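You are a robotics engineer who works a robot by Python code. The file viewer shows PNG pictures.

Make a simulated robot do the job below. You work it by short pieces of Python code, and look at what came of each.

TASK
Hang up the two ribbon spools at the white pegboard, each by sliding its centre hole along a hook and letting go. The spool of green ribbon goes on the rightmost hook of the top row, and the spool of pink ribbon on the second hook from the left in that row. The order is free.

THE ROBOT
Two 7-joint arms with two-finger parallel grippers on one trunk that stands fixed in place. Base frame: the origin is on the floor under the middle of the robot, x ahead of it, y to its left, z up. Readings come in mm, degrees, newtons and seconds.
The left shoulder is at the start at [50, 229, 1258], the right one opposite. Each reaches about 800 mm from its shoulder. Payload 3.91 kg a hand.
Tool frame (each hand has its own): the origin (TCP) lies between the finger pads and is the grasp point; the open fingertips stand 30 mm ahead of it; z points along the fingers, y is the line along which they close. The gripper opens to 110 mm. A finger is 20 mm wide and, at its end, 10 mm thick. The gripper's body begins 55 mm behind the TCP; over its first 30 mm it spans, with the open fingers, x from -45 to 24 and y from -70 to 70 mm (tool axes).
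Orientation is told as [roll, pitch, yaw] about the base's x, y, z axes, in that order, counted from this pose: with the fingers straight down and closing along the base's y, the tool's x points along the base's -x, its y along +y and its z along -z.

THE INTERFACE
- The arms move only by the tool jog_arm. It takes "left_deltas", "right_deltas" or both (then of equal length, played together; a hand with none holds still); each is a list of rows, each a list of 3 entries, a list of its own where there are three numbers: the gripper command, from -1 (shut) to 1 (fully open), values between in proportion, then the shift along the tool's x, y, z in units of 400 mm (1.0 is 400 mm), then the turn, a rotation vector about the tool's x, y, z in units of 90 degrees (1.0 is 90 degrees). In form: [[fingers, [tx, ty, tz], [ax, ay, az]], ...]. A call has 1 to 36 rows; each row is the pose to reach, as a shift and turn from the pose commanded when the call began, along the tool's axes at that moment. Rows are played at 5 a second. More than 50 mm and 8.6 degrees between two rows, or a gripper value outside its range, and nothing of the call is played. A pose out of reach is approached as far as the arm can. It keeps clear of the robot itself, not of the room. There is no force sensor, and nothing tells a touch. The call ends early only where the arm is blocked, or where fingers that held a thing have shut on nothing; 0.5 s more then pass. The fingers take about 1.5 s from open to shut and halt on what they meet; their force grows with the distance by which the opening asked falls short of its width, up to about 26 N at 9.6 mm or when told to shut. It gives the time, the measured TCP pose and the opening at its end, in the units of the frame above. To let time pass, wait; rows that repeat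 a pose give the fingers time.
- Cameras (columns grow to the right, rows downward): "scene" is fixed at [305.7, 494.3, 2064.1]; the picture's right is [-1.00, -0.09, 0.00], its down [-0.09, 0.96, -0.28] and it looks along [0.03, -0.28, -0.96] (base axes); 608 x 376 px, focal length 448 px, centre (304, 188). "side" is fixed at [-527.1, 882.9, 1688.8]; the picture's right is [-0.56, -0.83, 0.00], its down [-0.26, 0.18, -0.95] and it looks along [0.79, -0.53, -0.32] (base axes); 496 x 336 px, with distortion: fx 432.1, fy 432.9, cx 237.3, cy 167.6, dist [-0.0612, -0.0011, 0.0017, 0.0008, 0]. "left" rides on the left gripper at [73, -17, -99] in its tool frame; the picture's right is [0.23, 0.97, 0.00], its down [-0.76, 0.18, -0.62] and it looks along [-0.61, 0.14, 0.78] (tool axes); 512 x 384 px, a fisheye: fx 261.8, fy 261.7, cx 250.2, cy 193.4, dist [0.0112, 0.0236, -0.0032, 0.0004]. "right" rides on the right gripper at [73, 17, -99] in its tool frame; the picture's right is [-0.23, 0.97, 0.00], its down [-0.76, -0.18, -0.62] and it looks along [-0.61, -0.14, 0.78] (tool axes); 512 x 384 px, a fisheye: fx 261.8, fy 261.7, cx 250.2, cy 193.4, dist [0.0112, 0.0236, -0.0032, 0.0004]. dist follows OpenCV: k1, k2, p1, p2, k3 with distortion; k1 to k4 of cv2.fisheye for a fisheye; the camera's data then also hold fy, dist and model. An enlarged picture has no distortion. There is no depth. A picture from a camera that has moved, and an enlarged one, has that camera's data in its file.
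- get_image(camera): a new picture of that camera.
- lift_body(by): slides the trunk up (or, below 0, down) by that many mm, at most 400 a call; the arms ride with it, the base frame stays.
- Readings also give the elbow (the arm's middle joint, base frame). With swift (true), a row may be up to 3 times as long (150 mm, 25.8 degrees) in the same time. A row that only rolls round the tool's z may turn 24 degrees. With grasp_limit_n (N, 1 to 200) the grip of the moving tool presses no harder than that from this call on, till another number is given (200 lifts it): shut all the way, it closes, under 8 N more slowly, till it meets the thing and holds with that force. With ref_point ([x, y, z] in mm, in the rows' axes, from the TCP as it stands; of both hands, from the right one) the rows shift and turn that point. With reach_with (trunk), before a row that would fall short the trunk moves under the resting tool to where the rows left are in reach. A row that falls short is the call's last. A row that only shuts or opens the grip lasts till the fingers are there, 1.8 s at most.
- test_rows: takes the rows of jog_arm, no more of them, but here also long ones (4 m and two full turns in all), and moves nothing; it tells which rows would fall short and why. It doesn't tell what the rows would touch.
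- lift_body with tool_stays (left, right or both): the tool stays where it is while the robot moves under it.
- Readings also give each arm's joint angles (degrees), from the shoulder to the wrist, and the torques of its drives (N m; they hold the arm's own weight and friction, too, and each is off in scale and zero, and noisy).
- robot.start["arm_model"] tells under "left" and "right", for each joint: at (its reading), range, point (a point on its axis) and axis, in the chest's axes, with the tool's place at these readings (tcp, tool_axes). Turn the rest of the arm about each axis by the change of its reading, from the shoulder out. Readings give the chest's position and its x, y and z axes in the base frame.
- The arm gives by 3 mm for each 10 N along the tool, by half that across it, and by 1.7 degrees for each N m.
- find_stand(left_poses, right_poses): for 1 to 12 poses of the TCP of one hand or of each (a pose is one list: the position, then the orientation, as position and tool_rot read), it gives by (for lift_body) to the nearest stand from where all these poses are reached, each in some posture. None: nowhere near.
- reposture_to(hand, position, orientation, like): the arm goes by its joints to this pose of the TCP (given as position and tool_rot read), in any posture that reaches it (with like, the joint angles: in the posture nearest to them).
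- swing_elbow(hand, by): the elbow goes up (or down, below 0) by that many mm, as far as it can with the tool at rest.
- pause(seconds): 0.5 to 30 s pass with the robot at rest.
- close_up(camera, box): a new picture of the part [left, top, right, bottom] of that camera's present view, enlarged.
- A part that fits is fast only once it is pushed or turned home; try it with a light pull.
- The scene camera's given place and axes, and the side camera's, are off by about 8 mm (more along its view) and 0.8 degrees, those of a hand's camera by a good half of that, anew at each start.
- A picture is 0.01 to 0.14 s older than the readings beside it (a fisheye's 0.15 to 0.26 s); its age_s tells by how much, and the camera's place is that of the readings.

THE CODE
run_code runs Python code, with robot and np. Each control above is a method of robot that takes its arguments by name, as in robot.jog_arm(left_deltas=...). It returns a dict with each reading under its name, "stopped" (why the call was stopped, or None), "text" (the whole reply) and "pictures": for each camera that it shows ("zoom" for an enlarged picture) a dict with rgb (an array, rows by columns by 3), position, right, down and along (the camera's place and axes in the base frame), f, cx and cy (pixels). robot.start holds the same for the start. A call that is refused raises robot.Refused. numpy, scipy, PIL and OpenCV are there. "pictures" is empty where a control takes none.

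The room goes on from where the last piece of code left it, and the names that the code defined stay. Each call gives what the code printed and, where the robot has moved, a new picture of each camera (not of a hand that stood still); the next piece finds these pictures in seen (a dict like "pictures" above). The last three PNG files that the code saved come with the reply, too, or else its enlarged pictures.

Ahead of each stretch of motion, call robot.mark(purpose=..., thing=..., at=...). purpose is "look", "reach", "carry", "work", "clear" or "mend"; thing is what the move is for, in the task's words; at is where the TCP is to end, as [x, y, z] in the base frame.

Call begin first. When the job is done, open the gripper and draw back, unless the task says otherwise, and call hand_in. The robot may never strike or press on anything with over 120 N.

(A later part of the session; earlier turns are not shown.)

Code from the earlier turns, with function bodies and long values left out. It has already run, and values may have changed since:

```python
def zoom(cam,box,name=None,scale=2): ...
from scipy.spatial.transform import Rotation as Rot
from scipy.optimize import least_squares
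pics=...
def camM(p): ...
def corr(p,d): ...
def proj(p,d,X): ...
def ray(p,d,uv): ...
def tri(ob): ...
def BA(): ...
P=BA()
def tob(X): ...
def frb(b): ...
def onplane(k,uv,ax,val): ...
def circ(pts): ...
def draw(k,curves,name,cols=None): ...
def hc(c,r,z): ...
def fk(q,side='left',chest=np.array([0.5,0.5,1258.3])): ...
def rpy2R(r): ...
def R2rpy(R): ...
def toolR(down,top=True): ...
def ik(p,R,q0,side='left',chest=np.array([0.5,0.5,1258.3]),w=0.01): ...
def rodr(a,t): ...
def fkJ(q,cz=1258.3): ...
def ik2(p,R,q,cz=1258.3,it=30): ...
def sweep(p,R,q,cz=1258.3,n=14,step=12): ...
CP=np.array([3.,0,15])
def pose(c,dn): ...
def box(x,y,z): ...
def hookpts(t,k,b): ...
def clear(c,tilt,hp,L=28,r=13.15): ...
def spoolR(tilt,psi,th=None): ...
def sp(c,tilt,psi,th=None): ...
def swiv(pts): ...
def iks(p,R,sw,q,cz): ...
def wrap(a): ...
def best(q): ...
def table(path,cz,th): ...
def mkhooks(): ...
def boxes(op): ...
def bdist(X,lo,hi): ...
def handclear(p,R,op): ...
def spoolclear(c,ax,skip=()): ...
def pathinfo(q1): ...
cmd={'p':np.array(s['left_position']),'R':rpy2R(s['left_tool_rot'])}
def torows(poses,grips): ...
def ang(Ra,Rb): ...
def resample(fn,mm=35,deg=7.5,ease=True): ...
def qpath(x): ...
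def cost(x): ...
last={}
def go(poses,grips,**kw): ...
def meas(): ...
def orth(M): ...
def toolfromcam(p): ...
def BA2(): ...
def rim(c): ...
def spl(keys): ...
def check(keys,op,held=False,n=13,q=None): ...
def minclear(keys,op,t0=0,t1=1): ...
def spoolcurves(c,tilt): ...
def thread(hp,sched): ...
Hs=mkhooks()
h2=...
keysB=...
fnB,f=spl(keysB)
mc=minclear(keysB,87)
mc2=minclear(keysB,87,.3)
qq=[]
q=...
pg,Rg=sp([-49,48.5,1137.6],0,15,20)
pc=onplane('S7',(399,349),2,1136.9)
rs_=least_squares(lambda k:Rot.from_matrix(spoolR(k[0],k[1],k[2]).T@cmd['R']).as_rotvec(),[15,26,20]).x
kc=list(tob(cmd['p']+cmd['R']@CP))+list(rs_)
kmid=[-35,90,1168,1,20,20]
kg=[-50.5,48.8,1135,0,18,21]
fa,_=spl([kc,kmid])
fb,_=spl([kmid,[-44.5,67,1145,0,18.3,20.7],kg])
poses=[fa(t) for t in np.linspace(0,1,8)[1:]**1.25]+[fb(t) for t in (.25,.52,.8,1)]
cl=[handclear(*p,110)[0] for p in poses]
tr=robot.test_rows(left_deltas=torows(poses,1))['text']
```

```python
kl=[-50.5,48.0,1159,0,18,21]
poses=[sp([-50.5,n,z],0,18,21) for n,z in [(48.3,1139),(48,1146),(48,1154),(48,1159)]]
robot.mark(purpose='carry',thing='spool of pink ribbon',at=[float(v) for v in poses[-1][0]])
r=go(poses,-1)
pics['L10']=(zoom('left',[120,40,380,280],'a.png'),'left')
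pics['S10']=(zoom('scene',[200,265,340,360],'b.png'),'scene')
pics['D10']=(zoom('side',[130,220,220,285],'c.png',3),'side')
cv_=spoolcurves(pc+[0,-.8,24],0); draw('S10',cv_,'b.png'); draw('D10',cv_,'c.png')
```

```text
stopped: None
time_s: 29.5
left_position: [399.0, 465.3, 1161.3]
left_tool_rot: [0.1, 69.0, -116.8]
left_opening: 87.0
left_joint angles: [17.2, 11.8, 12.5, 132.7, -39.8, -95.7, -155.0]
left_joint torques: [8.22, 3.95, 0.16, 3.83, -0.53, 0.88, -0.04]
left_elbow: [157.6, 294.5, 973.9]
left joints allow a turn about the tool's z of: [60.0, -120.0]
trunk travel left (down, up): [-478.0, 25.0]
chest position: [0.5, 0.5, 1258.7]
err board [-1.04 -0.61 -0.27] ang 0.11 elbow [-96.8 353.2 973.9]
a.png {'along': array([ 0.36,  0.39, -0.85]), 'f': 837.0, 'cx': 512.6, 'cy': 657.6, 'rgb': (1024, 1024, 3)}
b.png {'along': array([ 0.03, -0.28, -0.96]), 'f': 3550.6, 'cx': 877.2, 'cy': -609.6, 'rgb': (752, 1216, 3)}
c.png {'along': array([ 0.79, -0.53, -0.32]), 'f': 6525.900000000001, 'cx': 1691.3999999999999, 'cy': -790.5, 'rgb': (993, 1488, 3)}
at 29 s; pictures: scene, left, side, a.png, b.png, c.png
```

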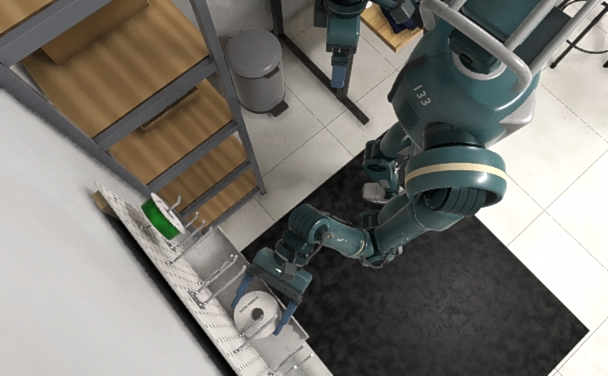

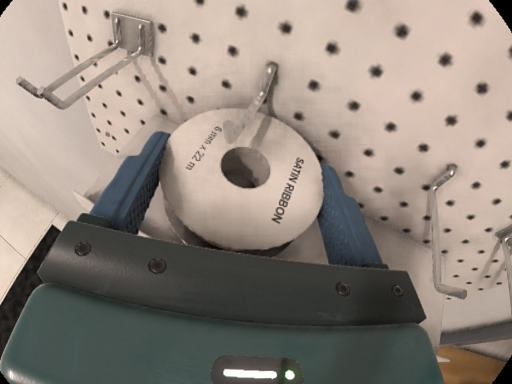

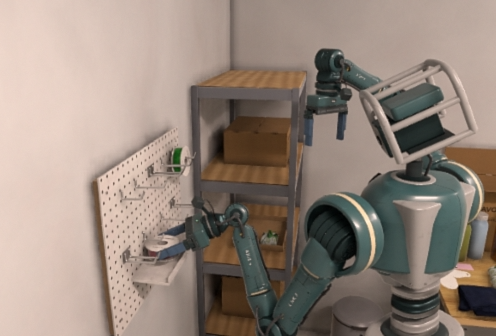

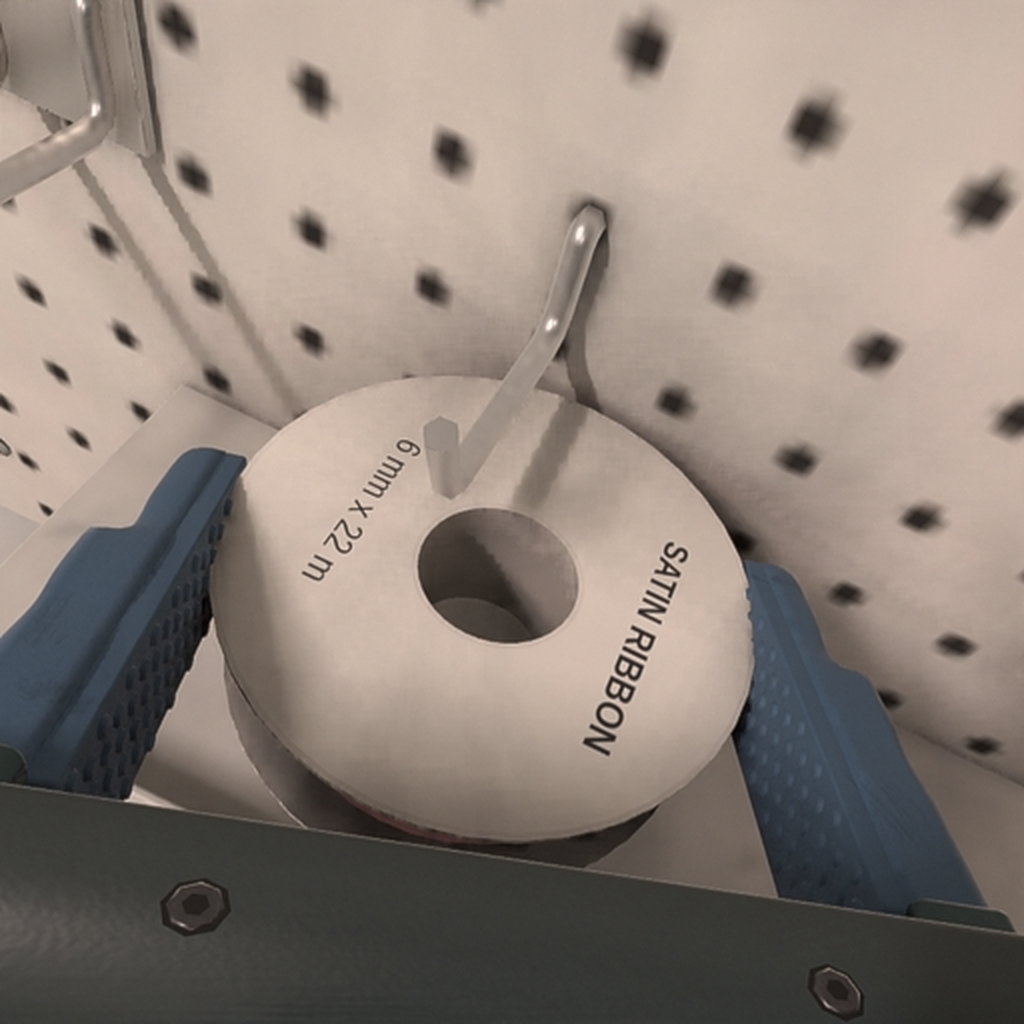

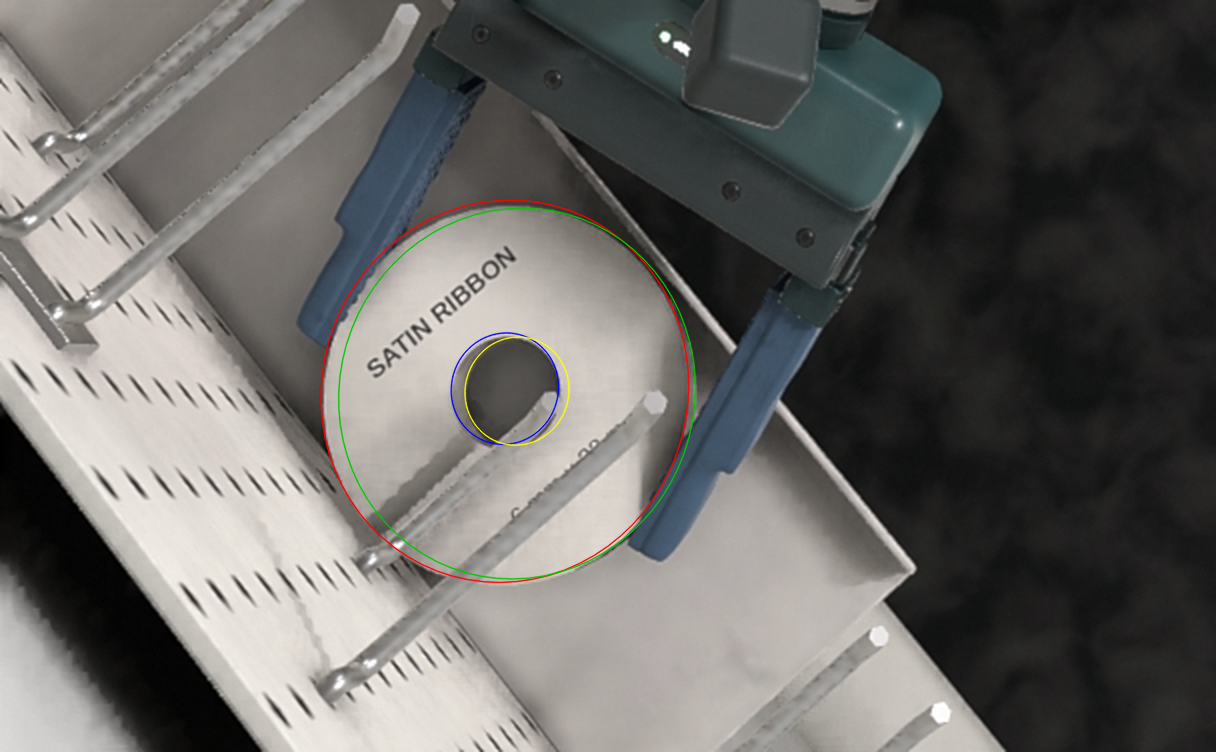

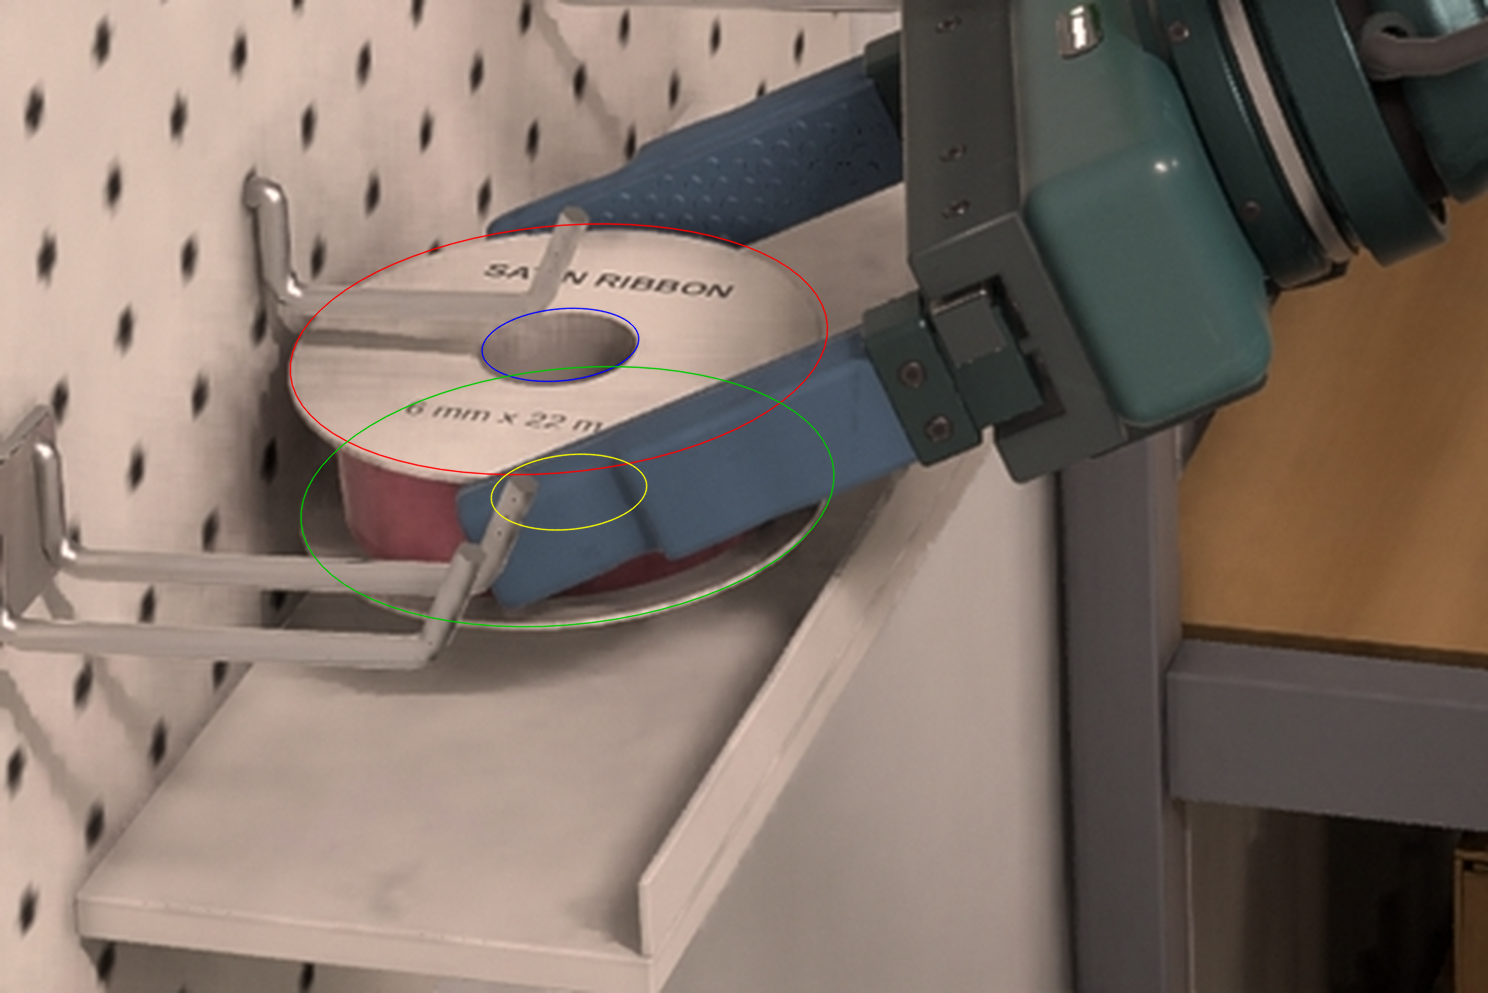

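```python
ca=np.array([-51.3,47.4,1160.3]); CP=(frb(ca)-cmd['p'])@cmd['R']; print('CP',CP)
keysB=[list(ca)+[0,18,21],[-47,62,1161.3,0,18.5,21],[-30,100,1164,1,22,21],[-13,126,1190,11,25,21],[-16,143,1272,33,29,21],[-52,141,1346,51,29,21],[-87,120,1370,57,27,21]]
fnB,f=spl(keysB); mc=minclear(keysB,87); mc2=minclear(keysB,87,.3); print(mc,mc2)
poses=[fnB(t) for t in (.018,.05,.088,.13)]+resample(lambda t:fnB(.13+.87*t),mm=24,deg=6.5,ease=False)
poses=poses[:-1]+[fnB(.98),fnB(1)]
print([round(np.linalg.norm(a[0]-b[0])) for a,b in zip([(cmd['p'],)]+poses,poses)])
tr=robot.test_rows(left_deltas=torows(poses,-1))['text']; print(len(poses),tr)
if tr.startswith('every') and mc[1][0]>7 and mc2[1][0]>12 and mc2[0][0]>10:
    robot.mark(purpose='carry',thing='spool of pink ribbon',at=[float(v) for v in poses[-1][0]])
    r=go(poses,-1); T7=meas()
    pics['L11']=(zoom('left',[120,40,380,280],'a.png'),'left')
    pics['S11']=(zoom('scene',[215,270,355,365],'b.png'),'scene')
    pics['D11']=(zoom('side',[115,145,215,210],'c.png',3),'side')
```

```text
CP [ 4.51 -0.58 15.3 ]
((4.7, 'f-', 'pink'), (-2.4, 'pink', [-51.0, 47.0, 1160.0, 0.0, 18.0, 21.0])) ((12.2, 'f+', 'H3lt'), (13.7, 'H3lt', [-40.0, 142.0, 1330.0, 47.0, 29.0, 21.0]))
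[6, 11, 13, 15, 22, 21, 18, 20, 22, 22, 22, 22, 22, 22, 22, 15, 7]
17 every row is in reach
at 29 s; pictures: scene, side
```

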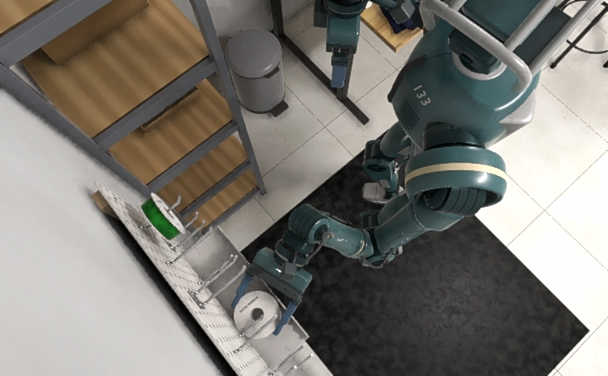

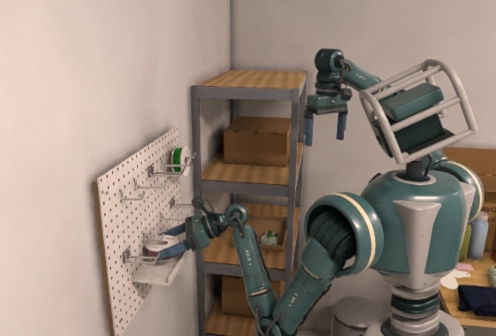

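```python
Hs.pop('pink',None); mc=minclear(keysB,87); print(mc)
if mc[1][0]>7 and mc[0][0]>10:
    robot.mark(purpose='carry',thing='spool of pink ribbon',at=[float(v) for v in poses[-1][0]])
    r=go(poses,-1); T7=meas()
    pics['L11']=(zoom('left',[120,40,380,280],'a.png'),'left')
    pics['S11']=(zoom('scene',[215,270,355,365],'b.png'),'scene')
    pics['D11']=(zoom('side',[115,145,215,210],'c.png',3),'side')
```

```text
((12.2, 'f+', 'H3lt'), (9.2, 'Lpt', [-47.0, 61.0, 1161.0, 0.0, 18.0, 21.0]))
stopped: None
time_s: 33.2
left_position: [328.0, 441.7, 1358.4]
left_tool_rot: [142.8, 51.2, 29.8]
left_opening: 87.0
left_joint angles: [18.7, 29.3, 3.3, 141.4, -67.1, -77.1, -126.8]
left_joint torques: [6.6, 5.03, 1.72, 1.94, -0.53, 0.82, -0.02]
left_elbow: [158.1, 382.0, 1012.3]
left joints allow a turn about the tool's z of: [60.0, -270.0]
trunk travel left (down, up): [-478.0, 25.0]
chest position: [0.7, -0.0, 1258.7]
err board [-1.13 -0.02 -0.63] ang 0.35 elbow [-158.32  290.97 1012.3 ]
a.png {'along': array([ 0.63,  0.78, -0.03]), 'f': 837.0, 'cx': 512.6, 'cy': 657.6, 'rgb': (1024, 1024, 3)}
b.png {'along': array([ 0.03, -0.28, -0.96]), 'f': 3550.6, 'cx': 758.4, 'cy': -649.0, 'rgb': (752, 1216, 3)}
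c.png {'along': array([ 0.79, -0.53, -0.32]), 'f': 6386.099999999999, 'cx': 1817.6999999999998, 'cy': 349.79999999999995, 'rgb': (993, 1488, 3)}
at 33 s; pictures: scene, left, side, a.png, b.png, c.png
```

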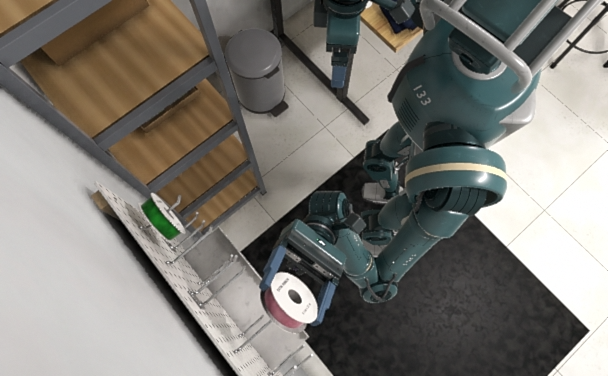

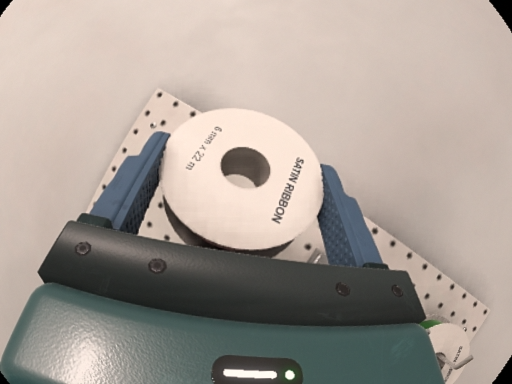

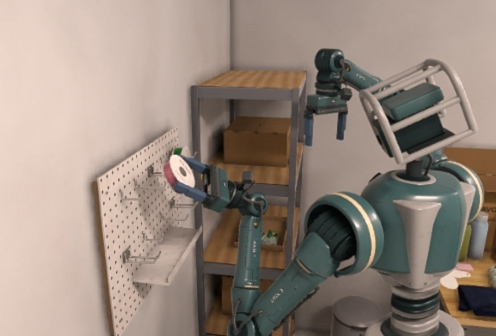

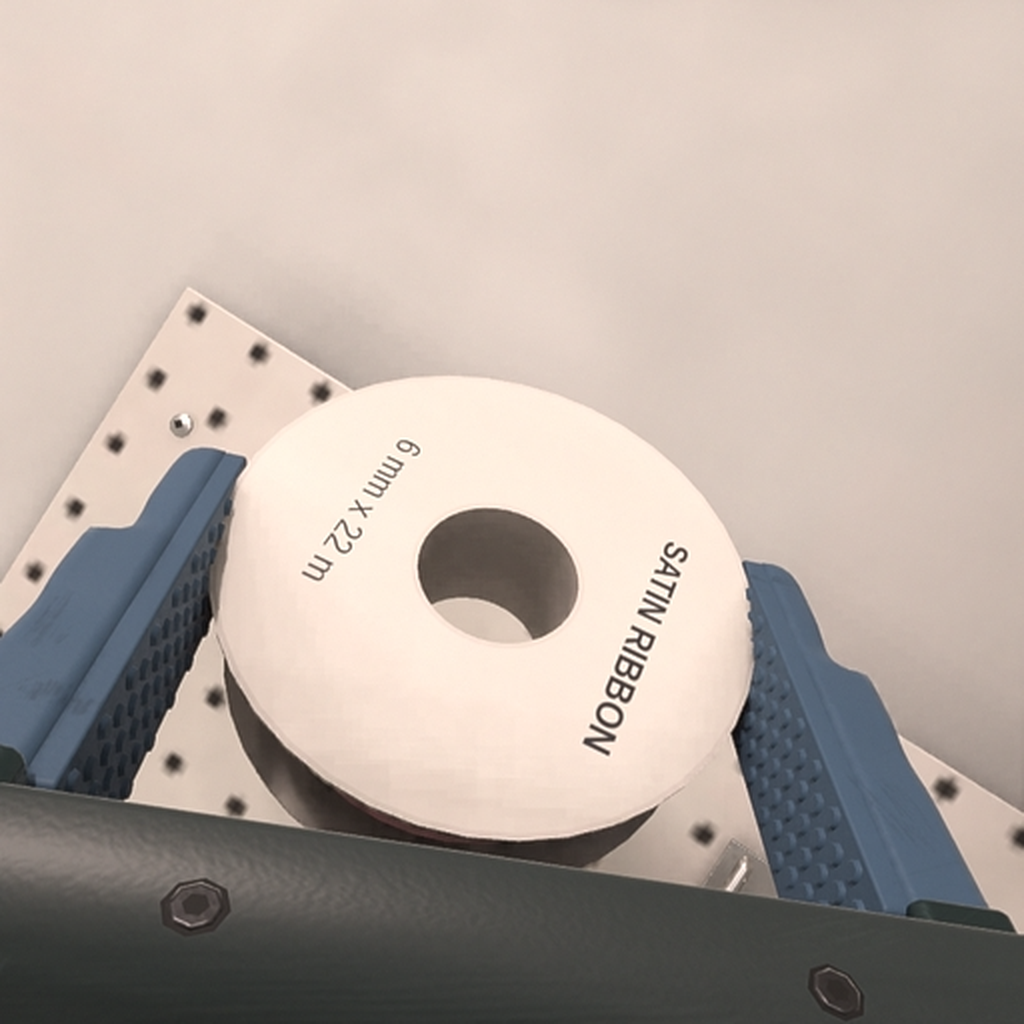

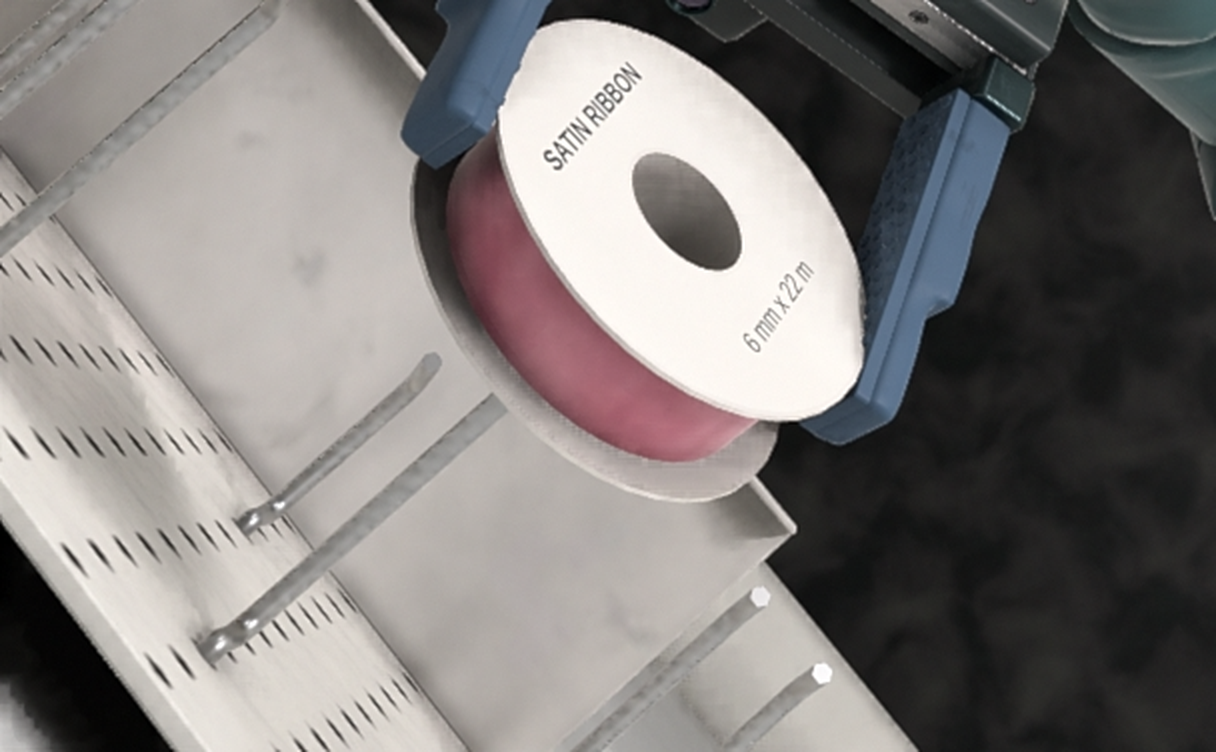

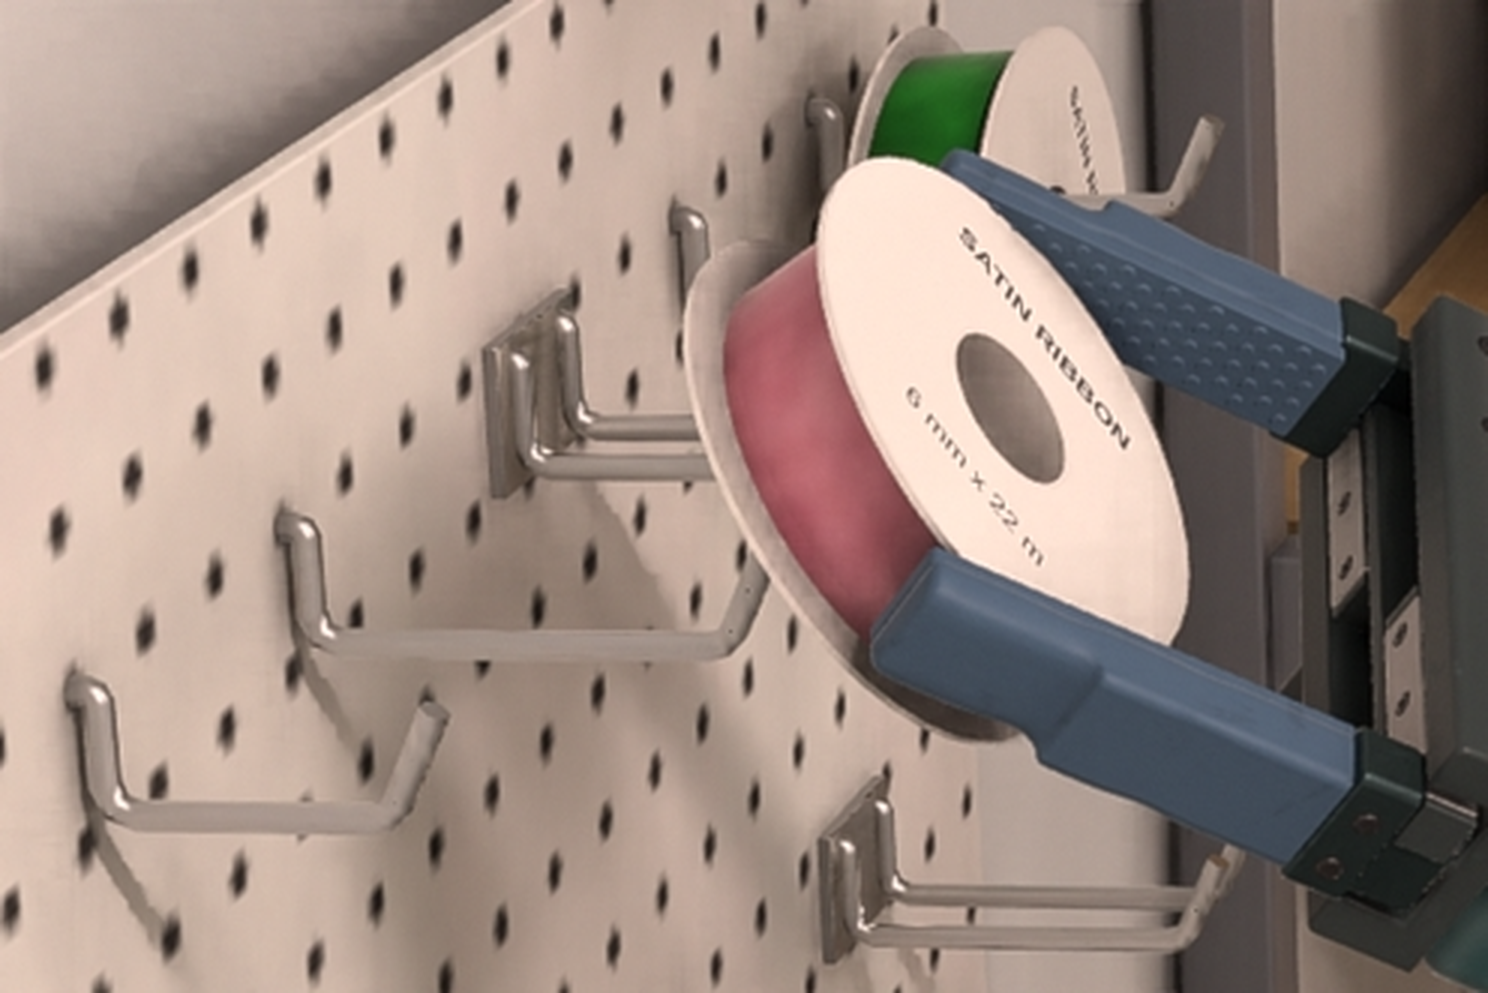

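```python
X,e=tri({'S11':(687,211.5),'D11':(1010,408)}); tip=tob(tri({'S7':(535,362),'D7':(769,546)})[0]); base=tob(tri({'S11':(205,648),'D11':(284,522)})[0])
off=tob(X)-np.array([-87,120,1370]); print('hole',tob(X),e,'off',off,'tip',tip,'base',base)
kn=onplane('D7',(724,645),0,tip[0]); jj=onplane('D7',(325,641),0,base[0]); print(kn,jj)
cv_=spoolcurves(tob(X),57)+[np.array([tip,kn,jj])]; draw('S11',cv_,'b.png'); draw('D11',cv_,'c.png')
hp2=hookpts(tip[1:],kn[1:],jj[1:])
tp_=thread(hp2,[(102,34),(93.5,35),(87.5,35),(82.5,33),(78.5,29),(74.5,24),(69.5,19),(61,16),(53,15),(49,15)]); print(tp_)
tp_[-1,1]-=tp_[-1,3]-.3; tp_[-2,1]-=2.5
path=[(111,1364,33.5)]+[tuple(a[:3]) for a in tp_]
psis=[26.5,25.5,24,22.5,21,19.5,18,16.5,14.5,13,12]
ks=[(np.array([tip[0],n,z]),90-tau,ps,21) for (n,z,tau),ps in zip(path,psis)]
q=np.array(last['left_joint angles'])
_hc=handclear
def handclear2(p,R,op):
    o=[(float(round(bdist((X_-p)@R,lo,hi).min()-2.4,1)),bn,n) for bn,(lo,hi) in boxes(op).items() for n,X_ in Hs.items()]; return sorted(o)[:3]
for k in ks:
    q,_=ik2(*sp(*k),q); print(k,q.round(),handclear2(*sp(*k),87),round(clear(k[0][1:],90-k[1],hp2),1))
print('open',handclear2(*sp(*ks[-1]),104))
poses=[sp(k[0]-off*.9,*k[1:]) for k in ks]; print(robot.test_rows(left_deltas=torows(poses,-1))['text'])
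```

```text
hole [ -86.56  121.45 1369.44] [0.1, 0.1] off [ 0.44  1.45 -0.56] tip [ -87.66   81.06 1344.17] base [ -87.55   -0.49 1342.49]
[ -87.66   72.68 1326.87] [ -87.55    4.59 1322.51]
[[ 102.   1355.85   34.      8.66]
 [  93.5  1347.2    35.      6.06]
 [  87.5  1343.     35.      6.03]
 [  82.5  1339.1    33.      5.83]
 [  78.5  1335.6    29.      5.85]
 [  74.5  1332.8    24.      6.01]
 [  69.5  1330.37   19.      6.57]
 [  61.   1329.17   16.      7.41]
 [  53.   1328.37   15.      7.74]
 [  49.   1328.07   15.      7.7 ]]
(array([ -87.66,  111.  , 1364.  ]), 56.5, 26.5, 21) [  18.   30.    4.  140.  -67.  -76. -125.] [(29.1, 'fb+', 'H3lt'), (37.2, 'f+', 'H3lt'), (40.2, 'body', 'H3lt')] 12.9
(array([ -87.66,  102.  , 1355.85]), np.float64(56.0), 25.5, 21) [  15.   30.    5.  139.  -66.  -75. -123.] [(21.8, 'fb+', 'H3lt'), (31.9, 'f+', 'H3lt'), (36.9, 'body', 'H3lt')] 8.7
(array([ -87.66,   93.5 , 1347.2 ]), np.float64(55.0), 24, 21) [  13.   31.    7.  139.  -64.  -74. -122.] [(19.9, 'fb+', 'H3lt'), (30.5, 'f+', 'H3lt'), (35.6, 'body', 'H3lt')] 6.1
(array([ -87.66,   87.5 , 1343.  ]), np.float64(55.0), 22.5, 21) [  11.   31.    8.  138.  -63.  -72. -120.] [(19.4, 'fb+', 'H3lt'), (30.8, 'f+', 'H3lt'), (34.6, 'body', 'H3lt')] 6.0
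(array([ -87.66,   82.5 , 1339.1 ]), np.float64(57.0), 21, 21) [   8.   32.   10.  137.  -65.  -69. -116.] [(19.3, 'fb+', 'H3lt'), (30.9, 'f+', 'H3lt'), (31.7, 'f-', 'H1t')] 5.8
(array([ -87.66,   78.5 , 1335.6 ]), np.float64(61.0), 19.5, 21) [   5.   33.   11.  135.  -69.  -65. -109.] [(20.0, 'fb+', 'H3lt'), (28.3, 'f-', 'H1t'), (30.1, 'f+', 'H3lt')] 5.9
(array([ -87.66,   74.5 , 1332.8 ]), np.float64(66.0), 18, 21) [   2.   34.   12.  131.  -76.  -62. -100.] [(21.3, 'fb+', 'H3lt'), (25.0, 'f-', 'H1t'), (29.8, 'f+', 'H3lt')] 6.0
(array([ -87.66,   69.5 , 1330.37]), np.float64(71.0), 16.5, 21) [  0.  35.  13. 128. -83. -60. -90.] [(22.2, 'f-', 'H1t'), (22.5, 'fb+', 'H3lt'), (29.9, 'f+', 'H3lt')] 6.6
(array([ -87.66,   61.  , 1329.17]), np.float64(74.0), 14.5, 21) [ -1.  37.  13. 124. -87. -59. -84.] [(19.6, 'f-', 'H1t'), (23.4, 'fb+', 'H3lt'), (30.2, 'f+', 'H3lt')] 7.4
(array([ -87.66,   53.  , 1325.87]), np.float64(75.0), 13, 21) [ -1.  39.  14. 122. -89. -58. -81.] [(18.5, 'f-', 'H1t'), (23.1, 'wr2', 'lip'), (24.7, 'side', 'Lpt')] 5.3
(array([ -87.66,   49.  , 1320.67]), np.float64(75.0), 12, 21) [ -2.  39.  14. 121. -90. -58. -79.] [(16.9, 'wr2', 'lip'), (18.5, 'f-', 'H1t'), (18.5, 'side', 'Lpt')] 0.3
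open [(10.4, 'f-', 'H1t'), (16.9, 'wr2', 'lip'), (18.1, 'fb+', 'H3lt')]
every row is in reach
at 33 s; pictures: scene, side, b.png, c.png
```

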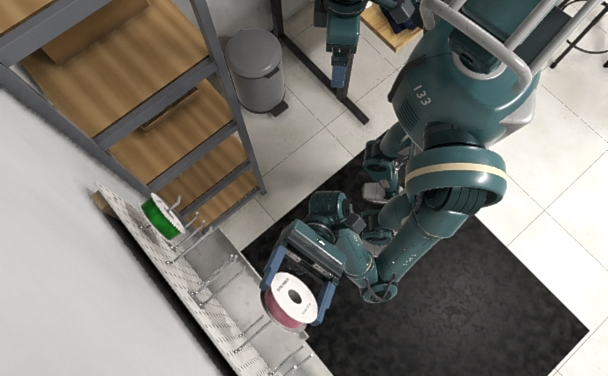

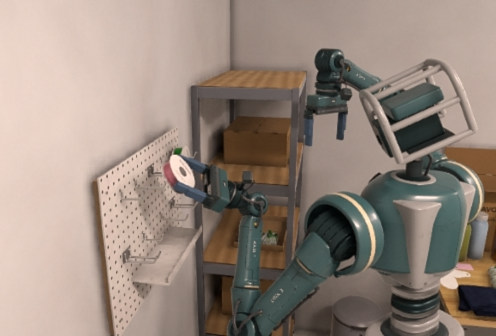

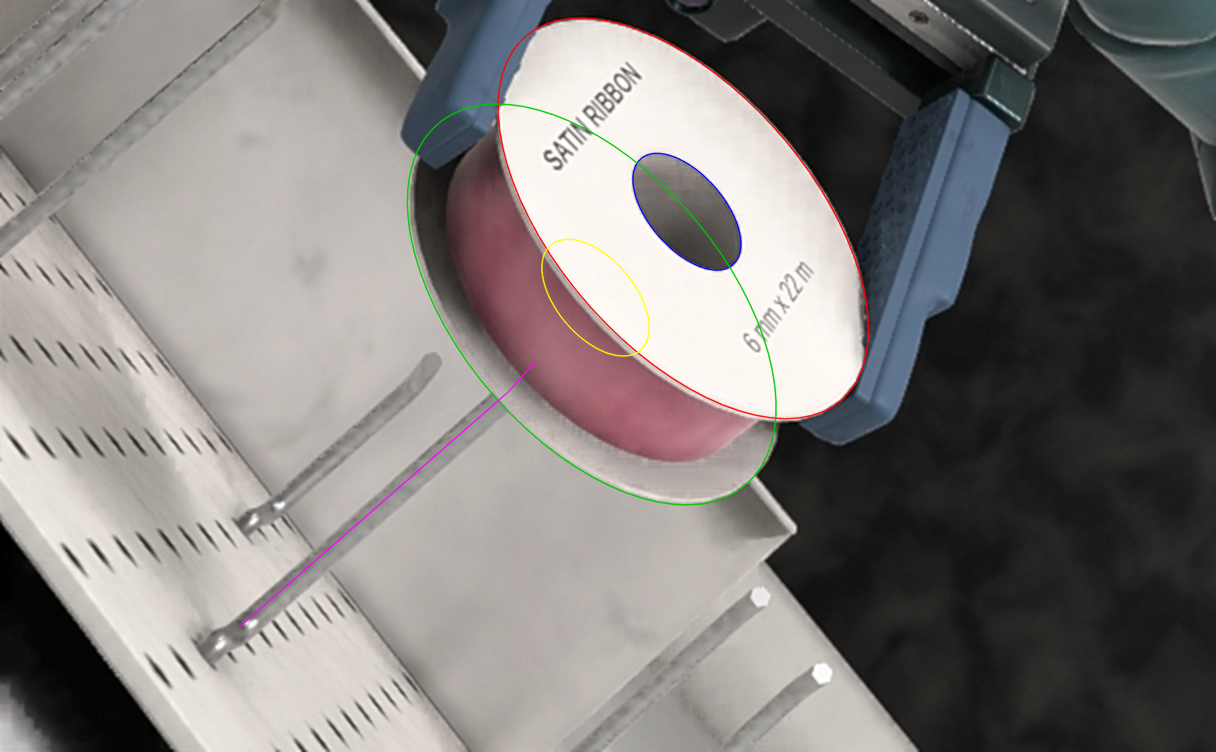

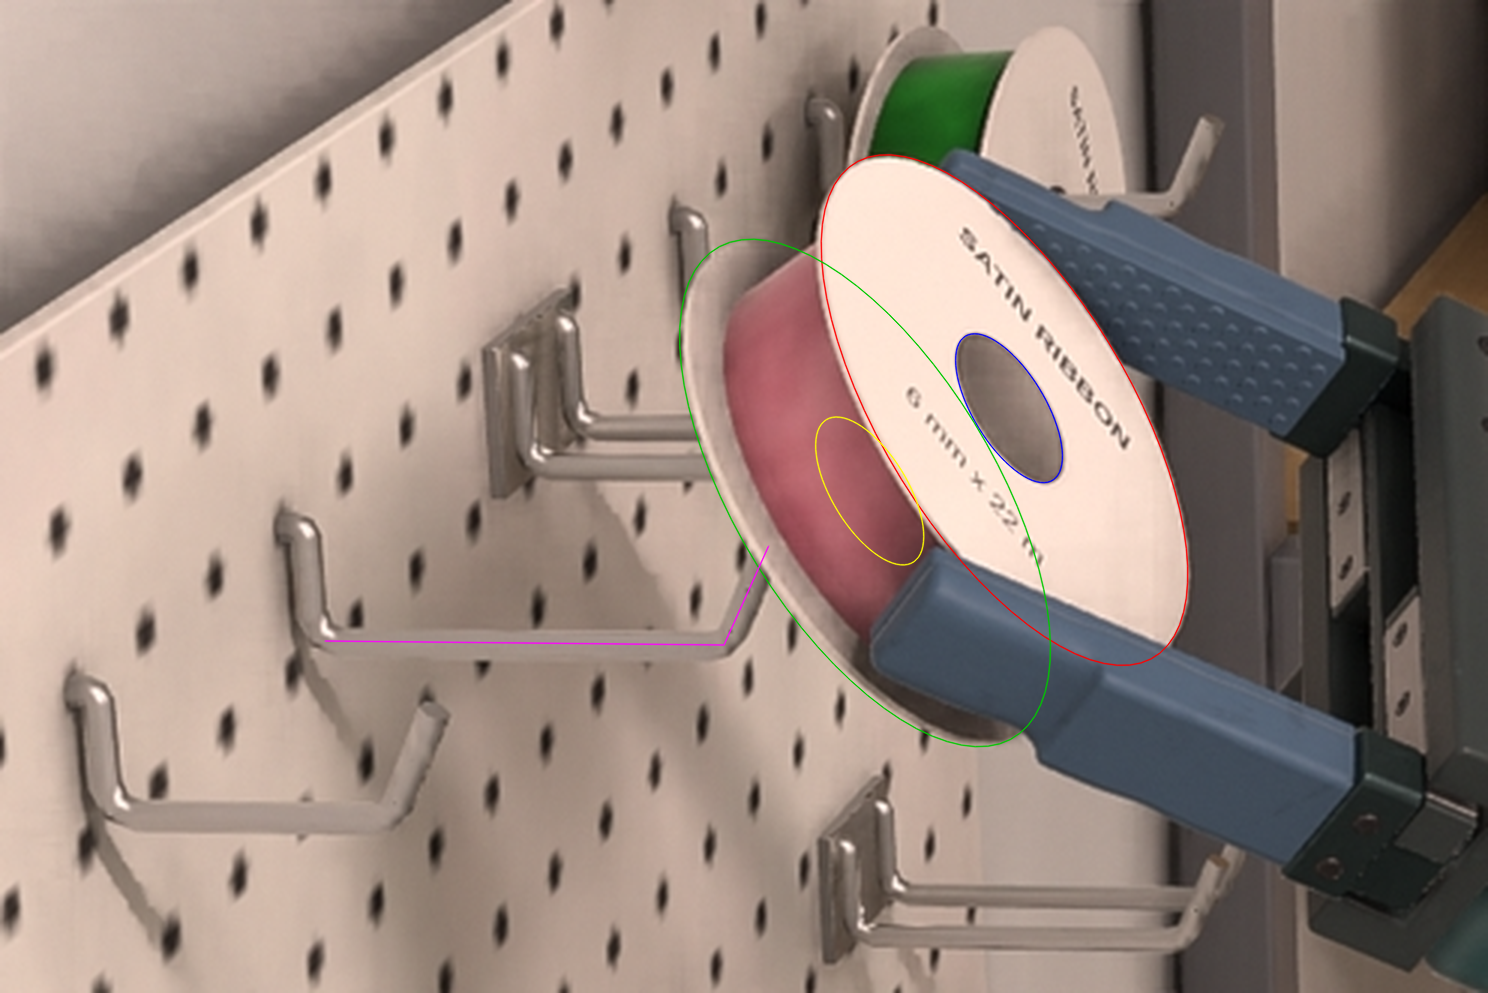

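```python
poses=[sp(k[0]-off*.75,*k[1:]) for k in ks]
robot.mark(purpose='carry',thing='spool of pink ribbon',at=[float(v) for v in poses[-1][0]])
r=go(poses,-1)
pics['L12']=(zoom('left',[120,40,380,280],'a.png',1),'left')
pics['S12']=(zoom('scene',[205,280,345,375],'b.png'),'scene')
pics['D12']=(zoom('side',[105,160,215,285],'c.png',3),'side')
```

```text
stopped: None
time_s: 35.8
left_position: [379.4, 500.0, 1307.8]
left_tool_rot: [165.6, 35.4, 39.7]
left_opening: 87.0
left_joint angles: [-2.1, 40.0, 13.7, 120.2, -89.6, -58.2, -78.4]
left_joint torques: [5.82, 7.5, 3.28, 3.87, -0.33, 0.13, -0.09]
left_elbow: [65.0, 431.5, 1020.3]
left joints allow a turn about the tool's z of: [90.0, -250.0]
trunk travel left (down, up): [-478.0, 25.0]
chest position: [0.3, 0.1, 1257.2]
err board [-1.16 -2.08  1.29] ang 0.12 elbow [-259.15  321.8  1020.3 ]
a.png {'along': array([0.7 , 0.65, 0.3 ]), 'f': 418.5, 'cx': 256.3, 'cy': 328.8, 'rgb': (512, 512, 3)}
b.png {'along': array([ 0.03, -0.28, -0.96]), 'f': 3550.6, 'cx': 837.6, 'cy': -728.2, 'rgb': (752, 1216, 3)}
c.png {'along': array([ 0.79, -0.53, -0.32]), 'f': 3403.7999999999997, 'cx': 1358.1, 'cy': 60.0, 'rgb': (993, 1488, 3)}
at 36 s; pictures: scene, left, side, a.png, b.png, c.png
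```

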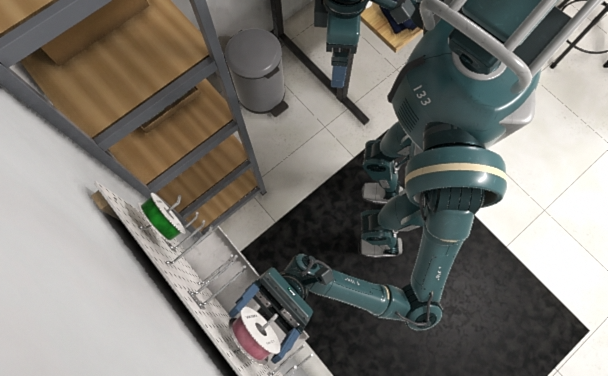

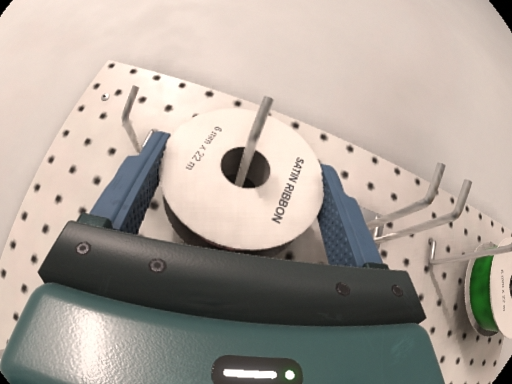

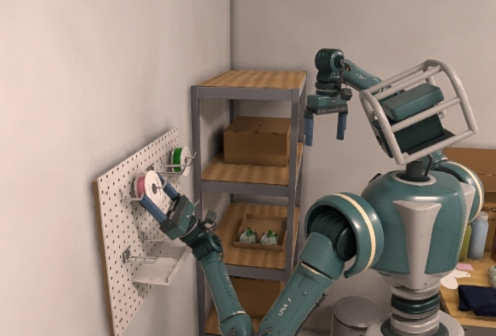

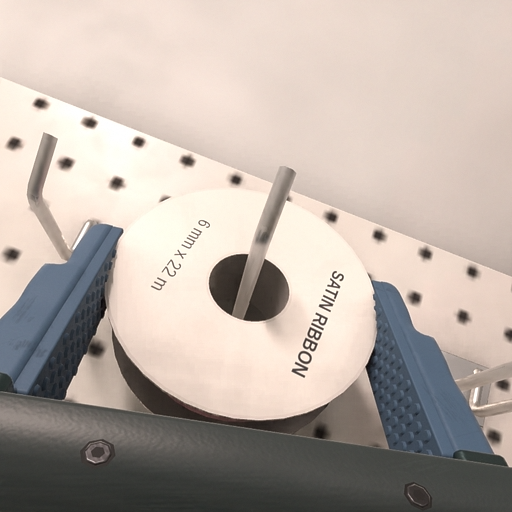

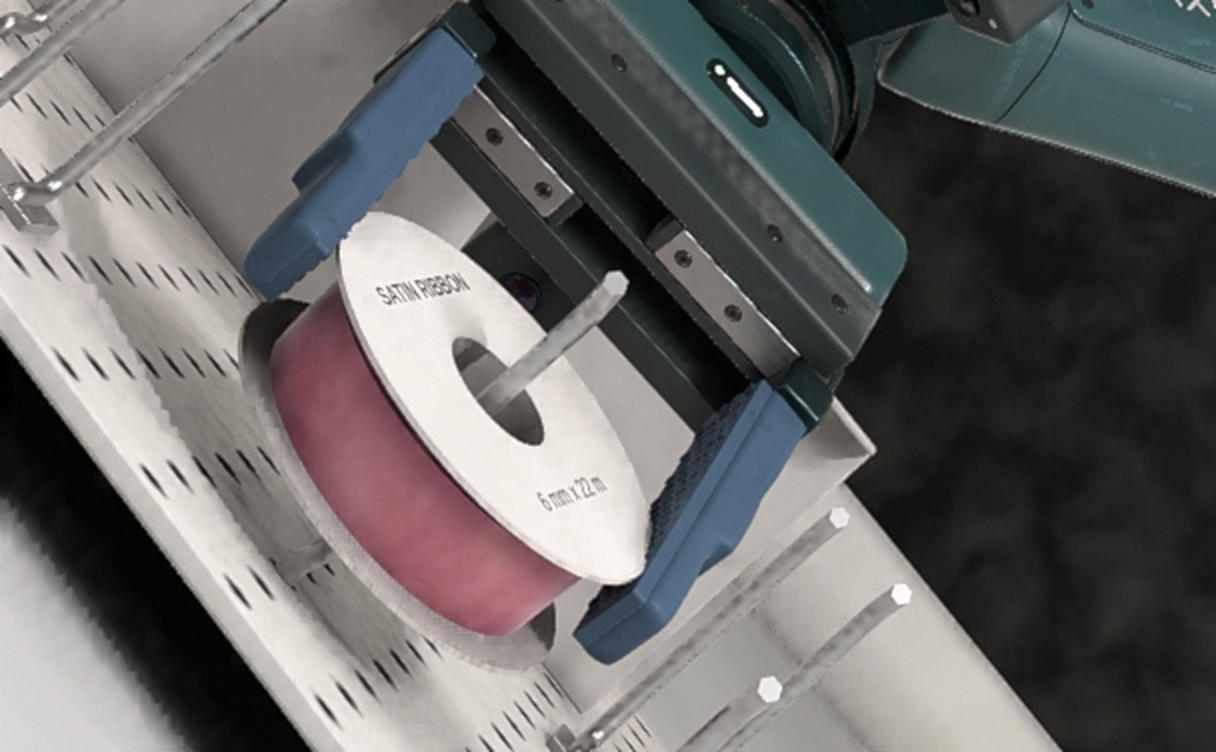

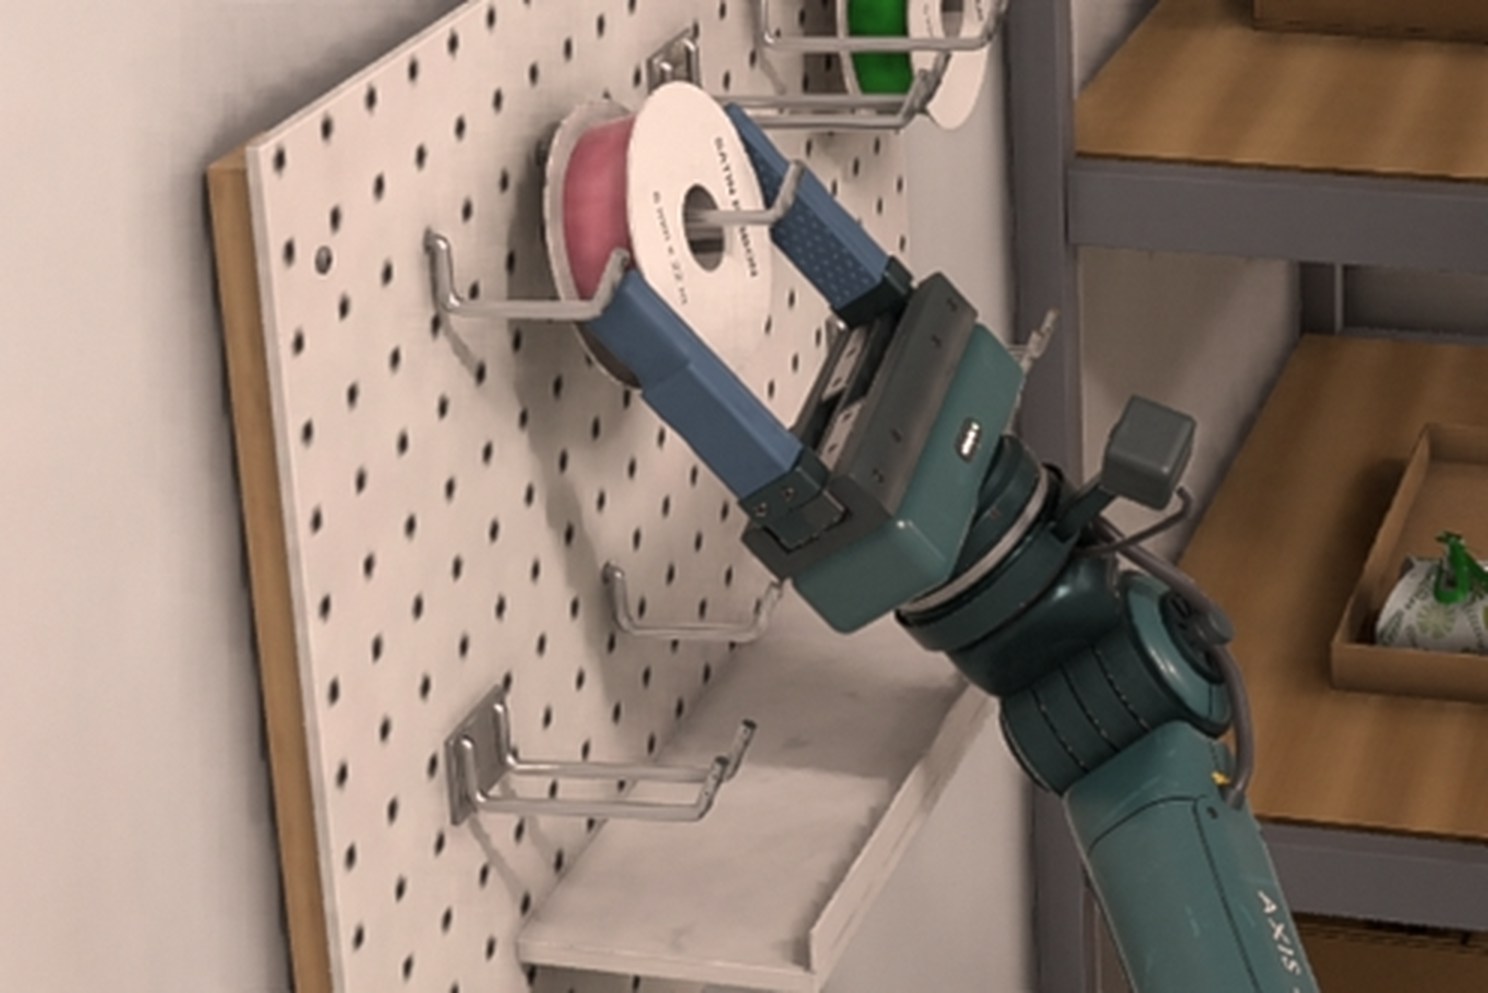

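```python
k0=list(ks[-1][0]-off*.75)+list(ks[-1][1:])
fn,_=spl([k0,[-82,80,1298,75,12,21],[-60,175,1225,75,12,21]])
poses=[(cmd['p'],cmd['R'])]+resample(fn,mm=28)
grips=[104/55-1]*4+[1]*(len(poses)-4)
cl=[handclear2(*p,(g+1)*55)[0] for p,g in zip(poses,grips)]; print(cl)
tr=robot.test_rows(left_deltas=torows(poses,grips))['text']; print(tr)
if tr.startswith('every') and min(cl)[0]>7:
    robot.mark(purpose='clear',thing='spool of pink ribbon',at=[float(v) for v in poses[-1][0]])
    r=go(poses,grips)
    zoom('scene',[90,170,330,376],'b.png'); zoom('side',[105,135,215,215],'c.png',3)
```

```text
[(10.0, 'f-', 'H1t'), (18.6, 'f-', 'H1t'), (23.2, 'f+', 'H3lt'), (29.0, 'f+', 'H3lt'), (47.3, 'f+', 'H3lt'), (64.1, 'side', 'lip'), (75.4, 'f-', 'LLrt'), (82.1, 'f-', 'LLrt')]
every row is in reach
stopped: None
time_s: 38.4
left_position: [309.4, 388.7, 1208.4]
left_tool_rot: [165.6, 35.5, 39.5]
left_opening: 110.0
left_joint angles: [-19.2, 28.1, -1.7, 130.5, -113.3, -73.1, -75.9]
left_joint torques: [3.01, 4.78, 2.61, 4.85, -0.64, 0.06, 0.0]
left_elbow: [-20.7, 373.6, 994.5]
left joints allow a turn about the tool's z of: [110.0, -250.0]
trunk travel left (down, up): [-478.0, 25.0]
chest position: [0.5, 0.2, 1257.6]
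err board [ 0.06 -0.97 -2.03] ang 0.21 elbow [-278.81  423.34  994.5 ]
b.png {'along': array([ 0.03, -0.28, -0.96]), 'f': 1637.4, 'cx': 951.2, 'cy': 65.8, 'rgb': (752, 1216, 3)}
c.png {'along': array([ 0.79, -0.53, -0.32]), 'f': 5329.799999999999, 'cx': 1703.3999999999999, 'cy': 404.70000000000005, 'rgb': (993, 1488, 3)}
at 38 s; pictures: scene, left, side, b.png, c.png
```

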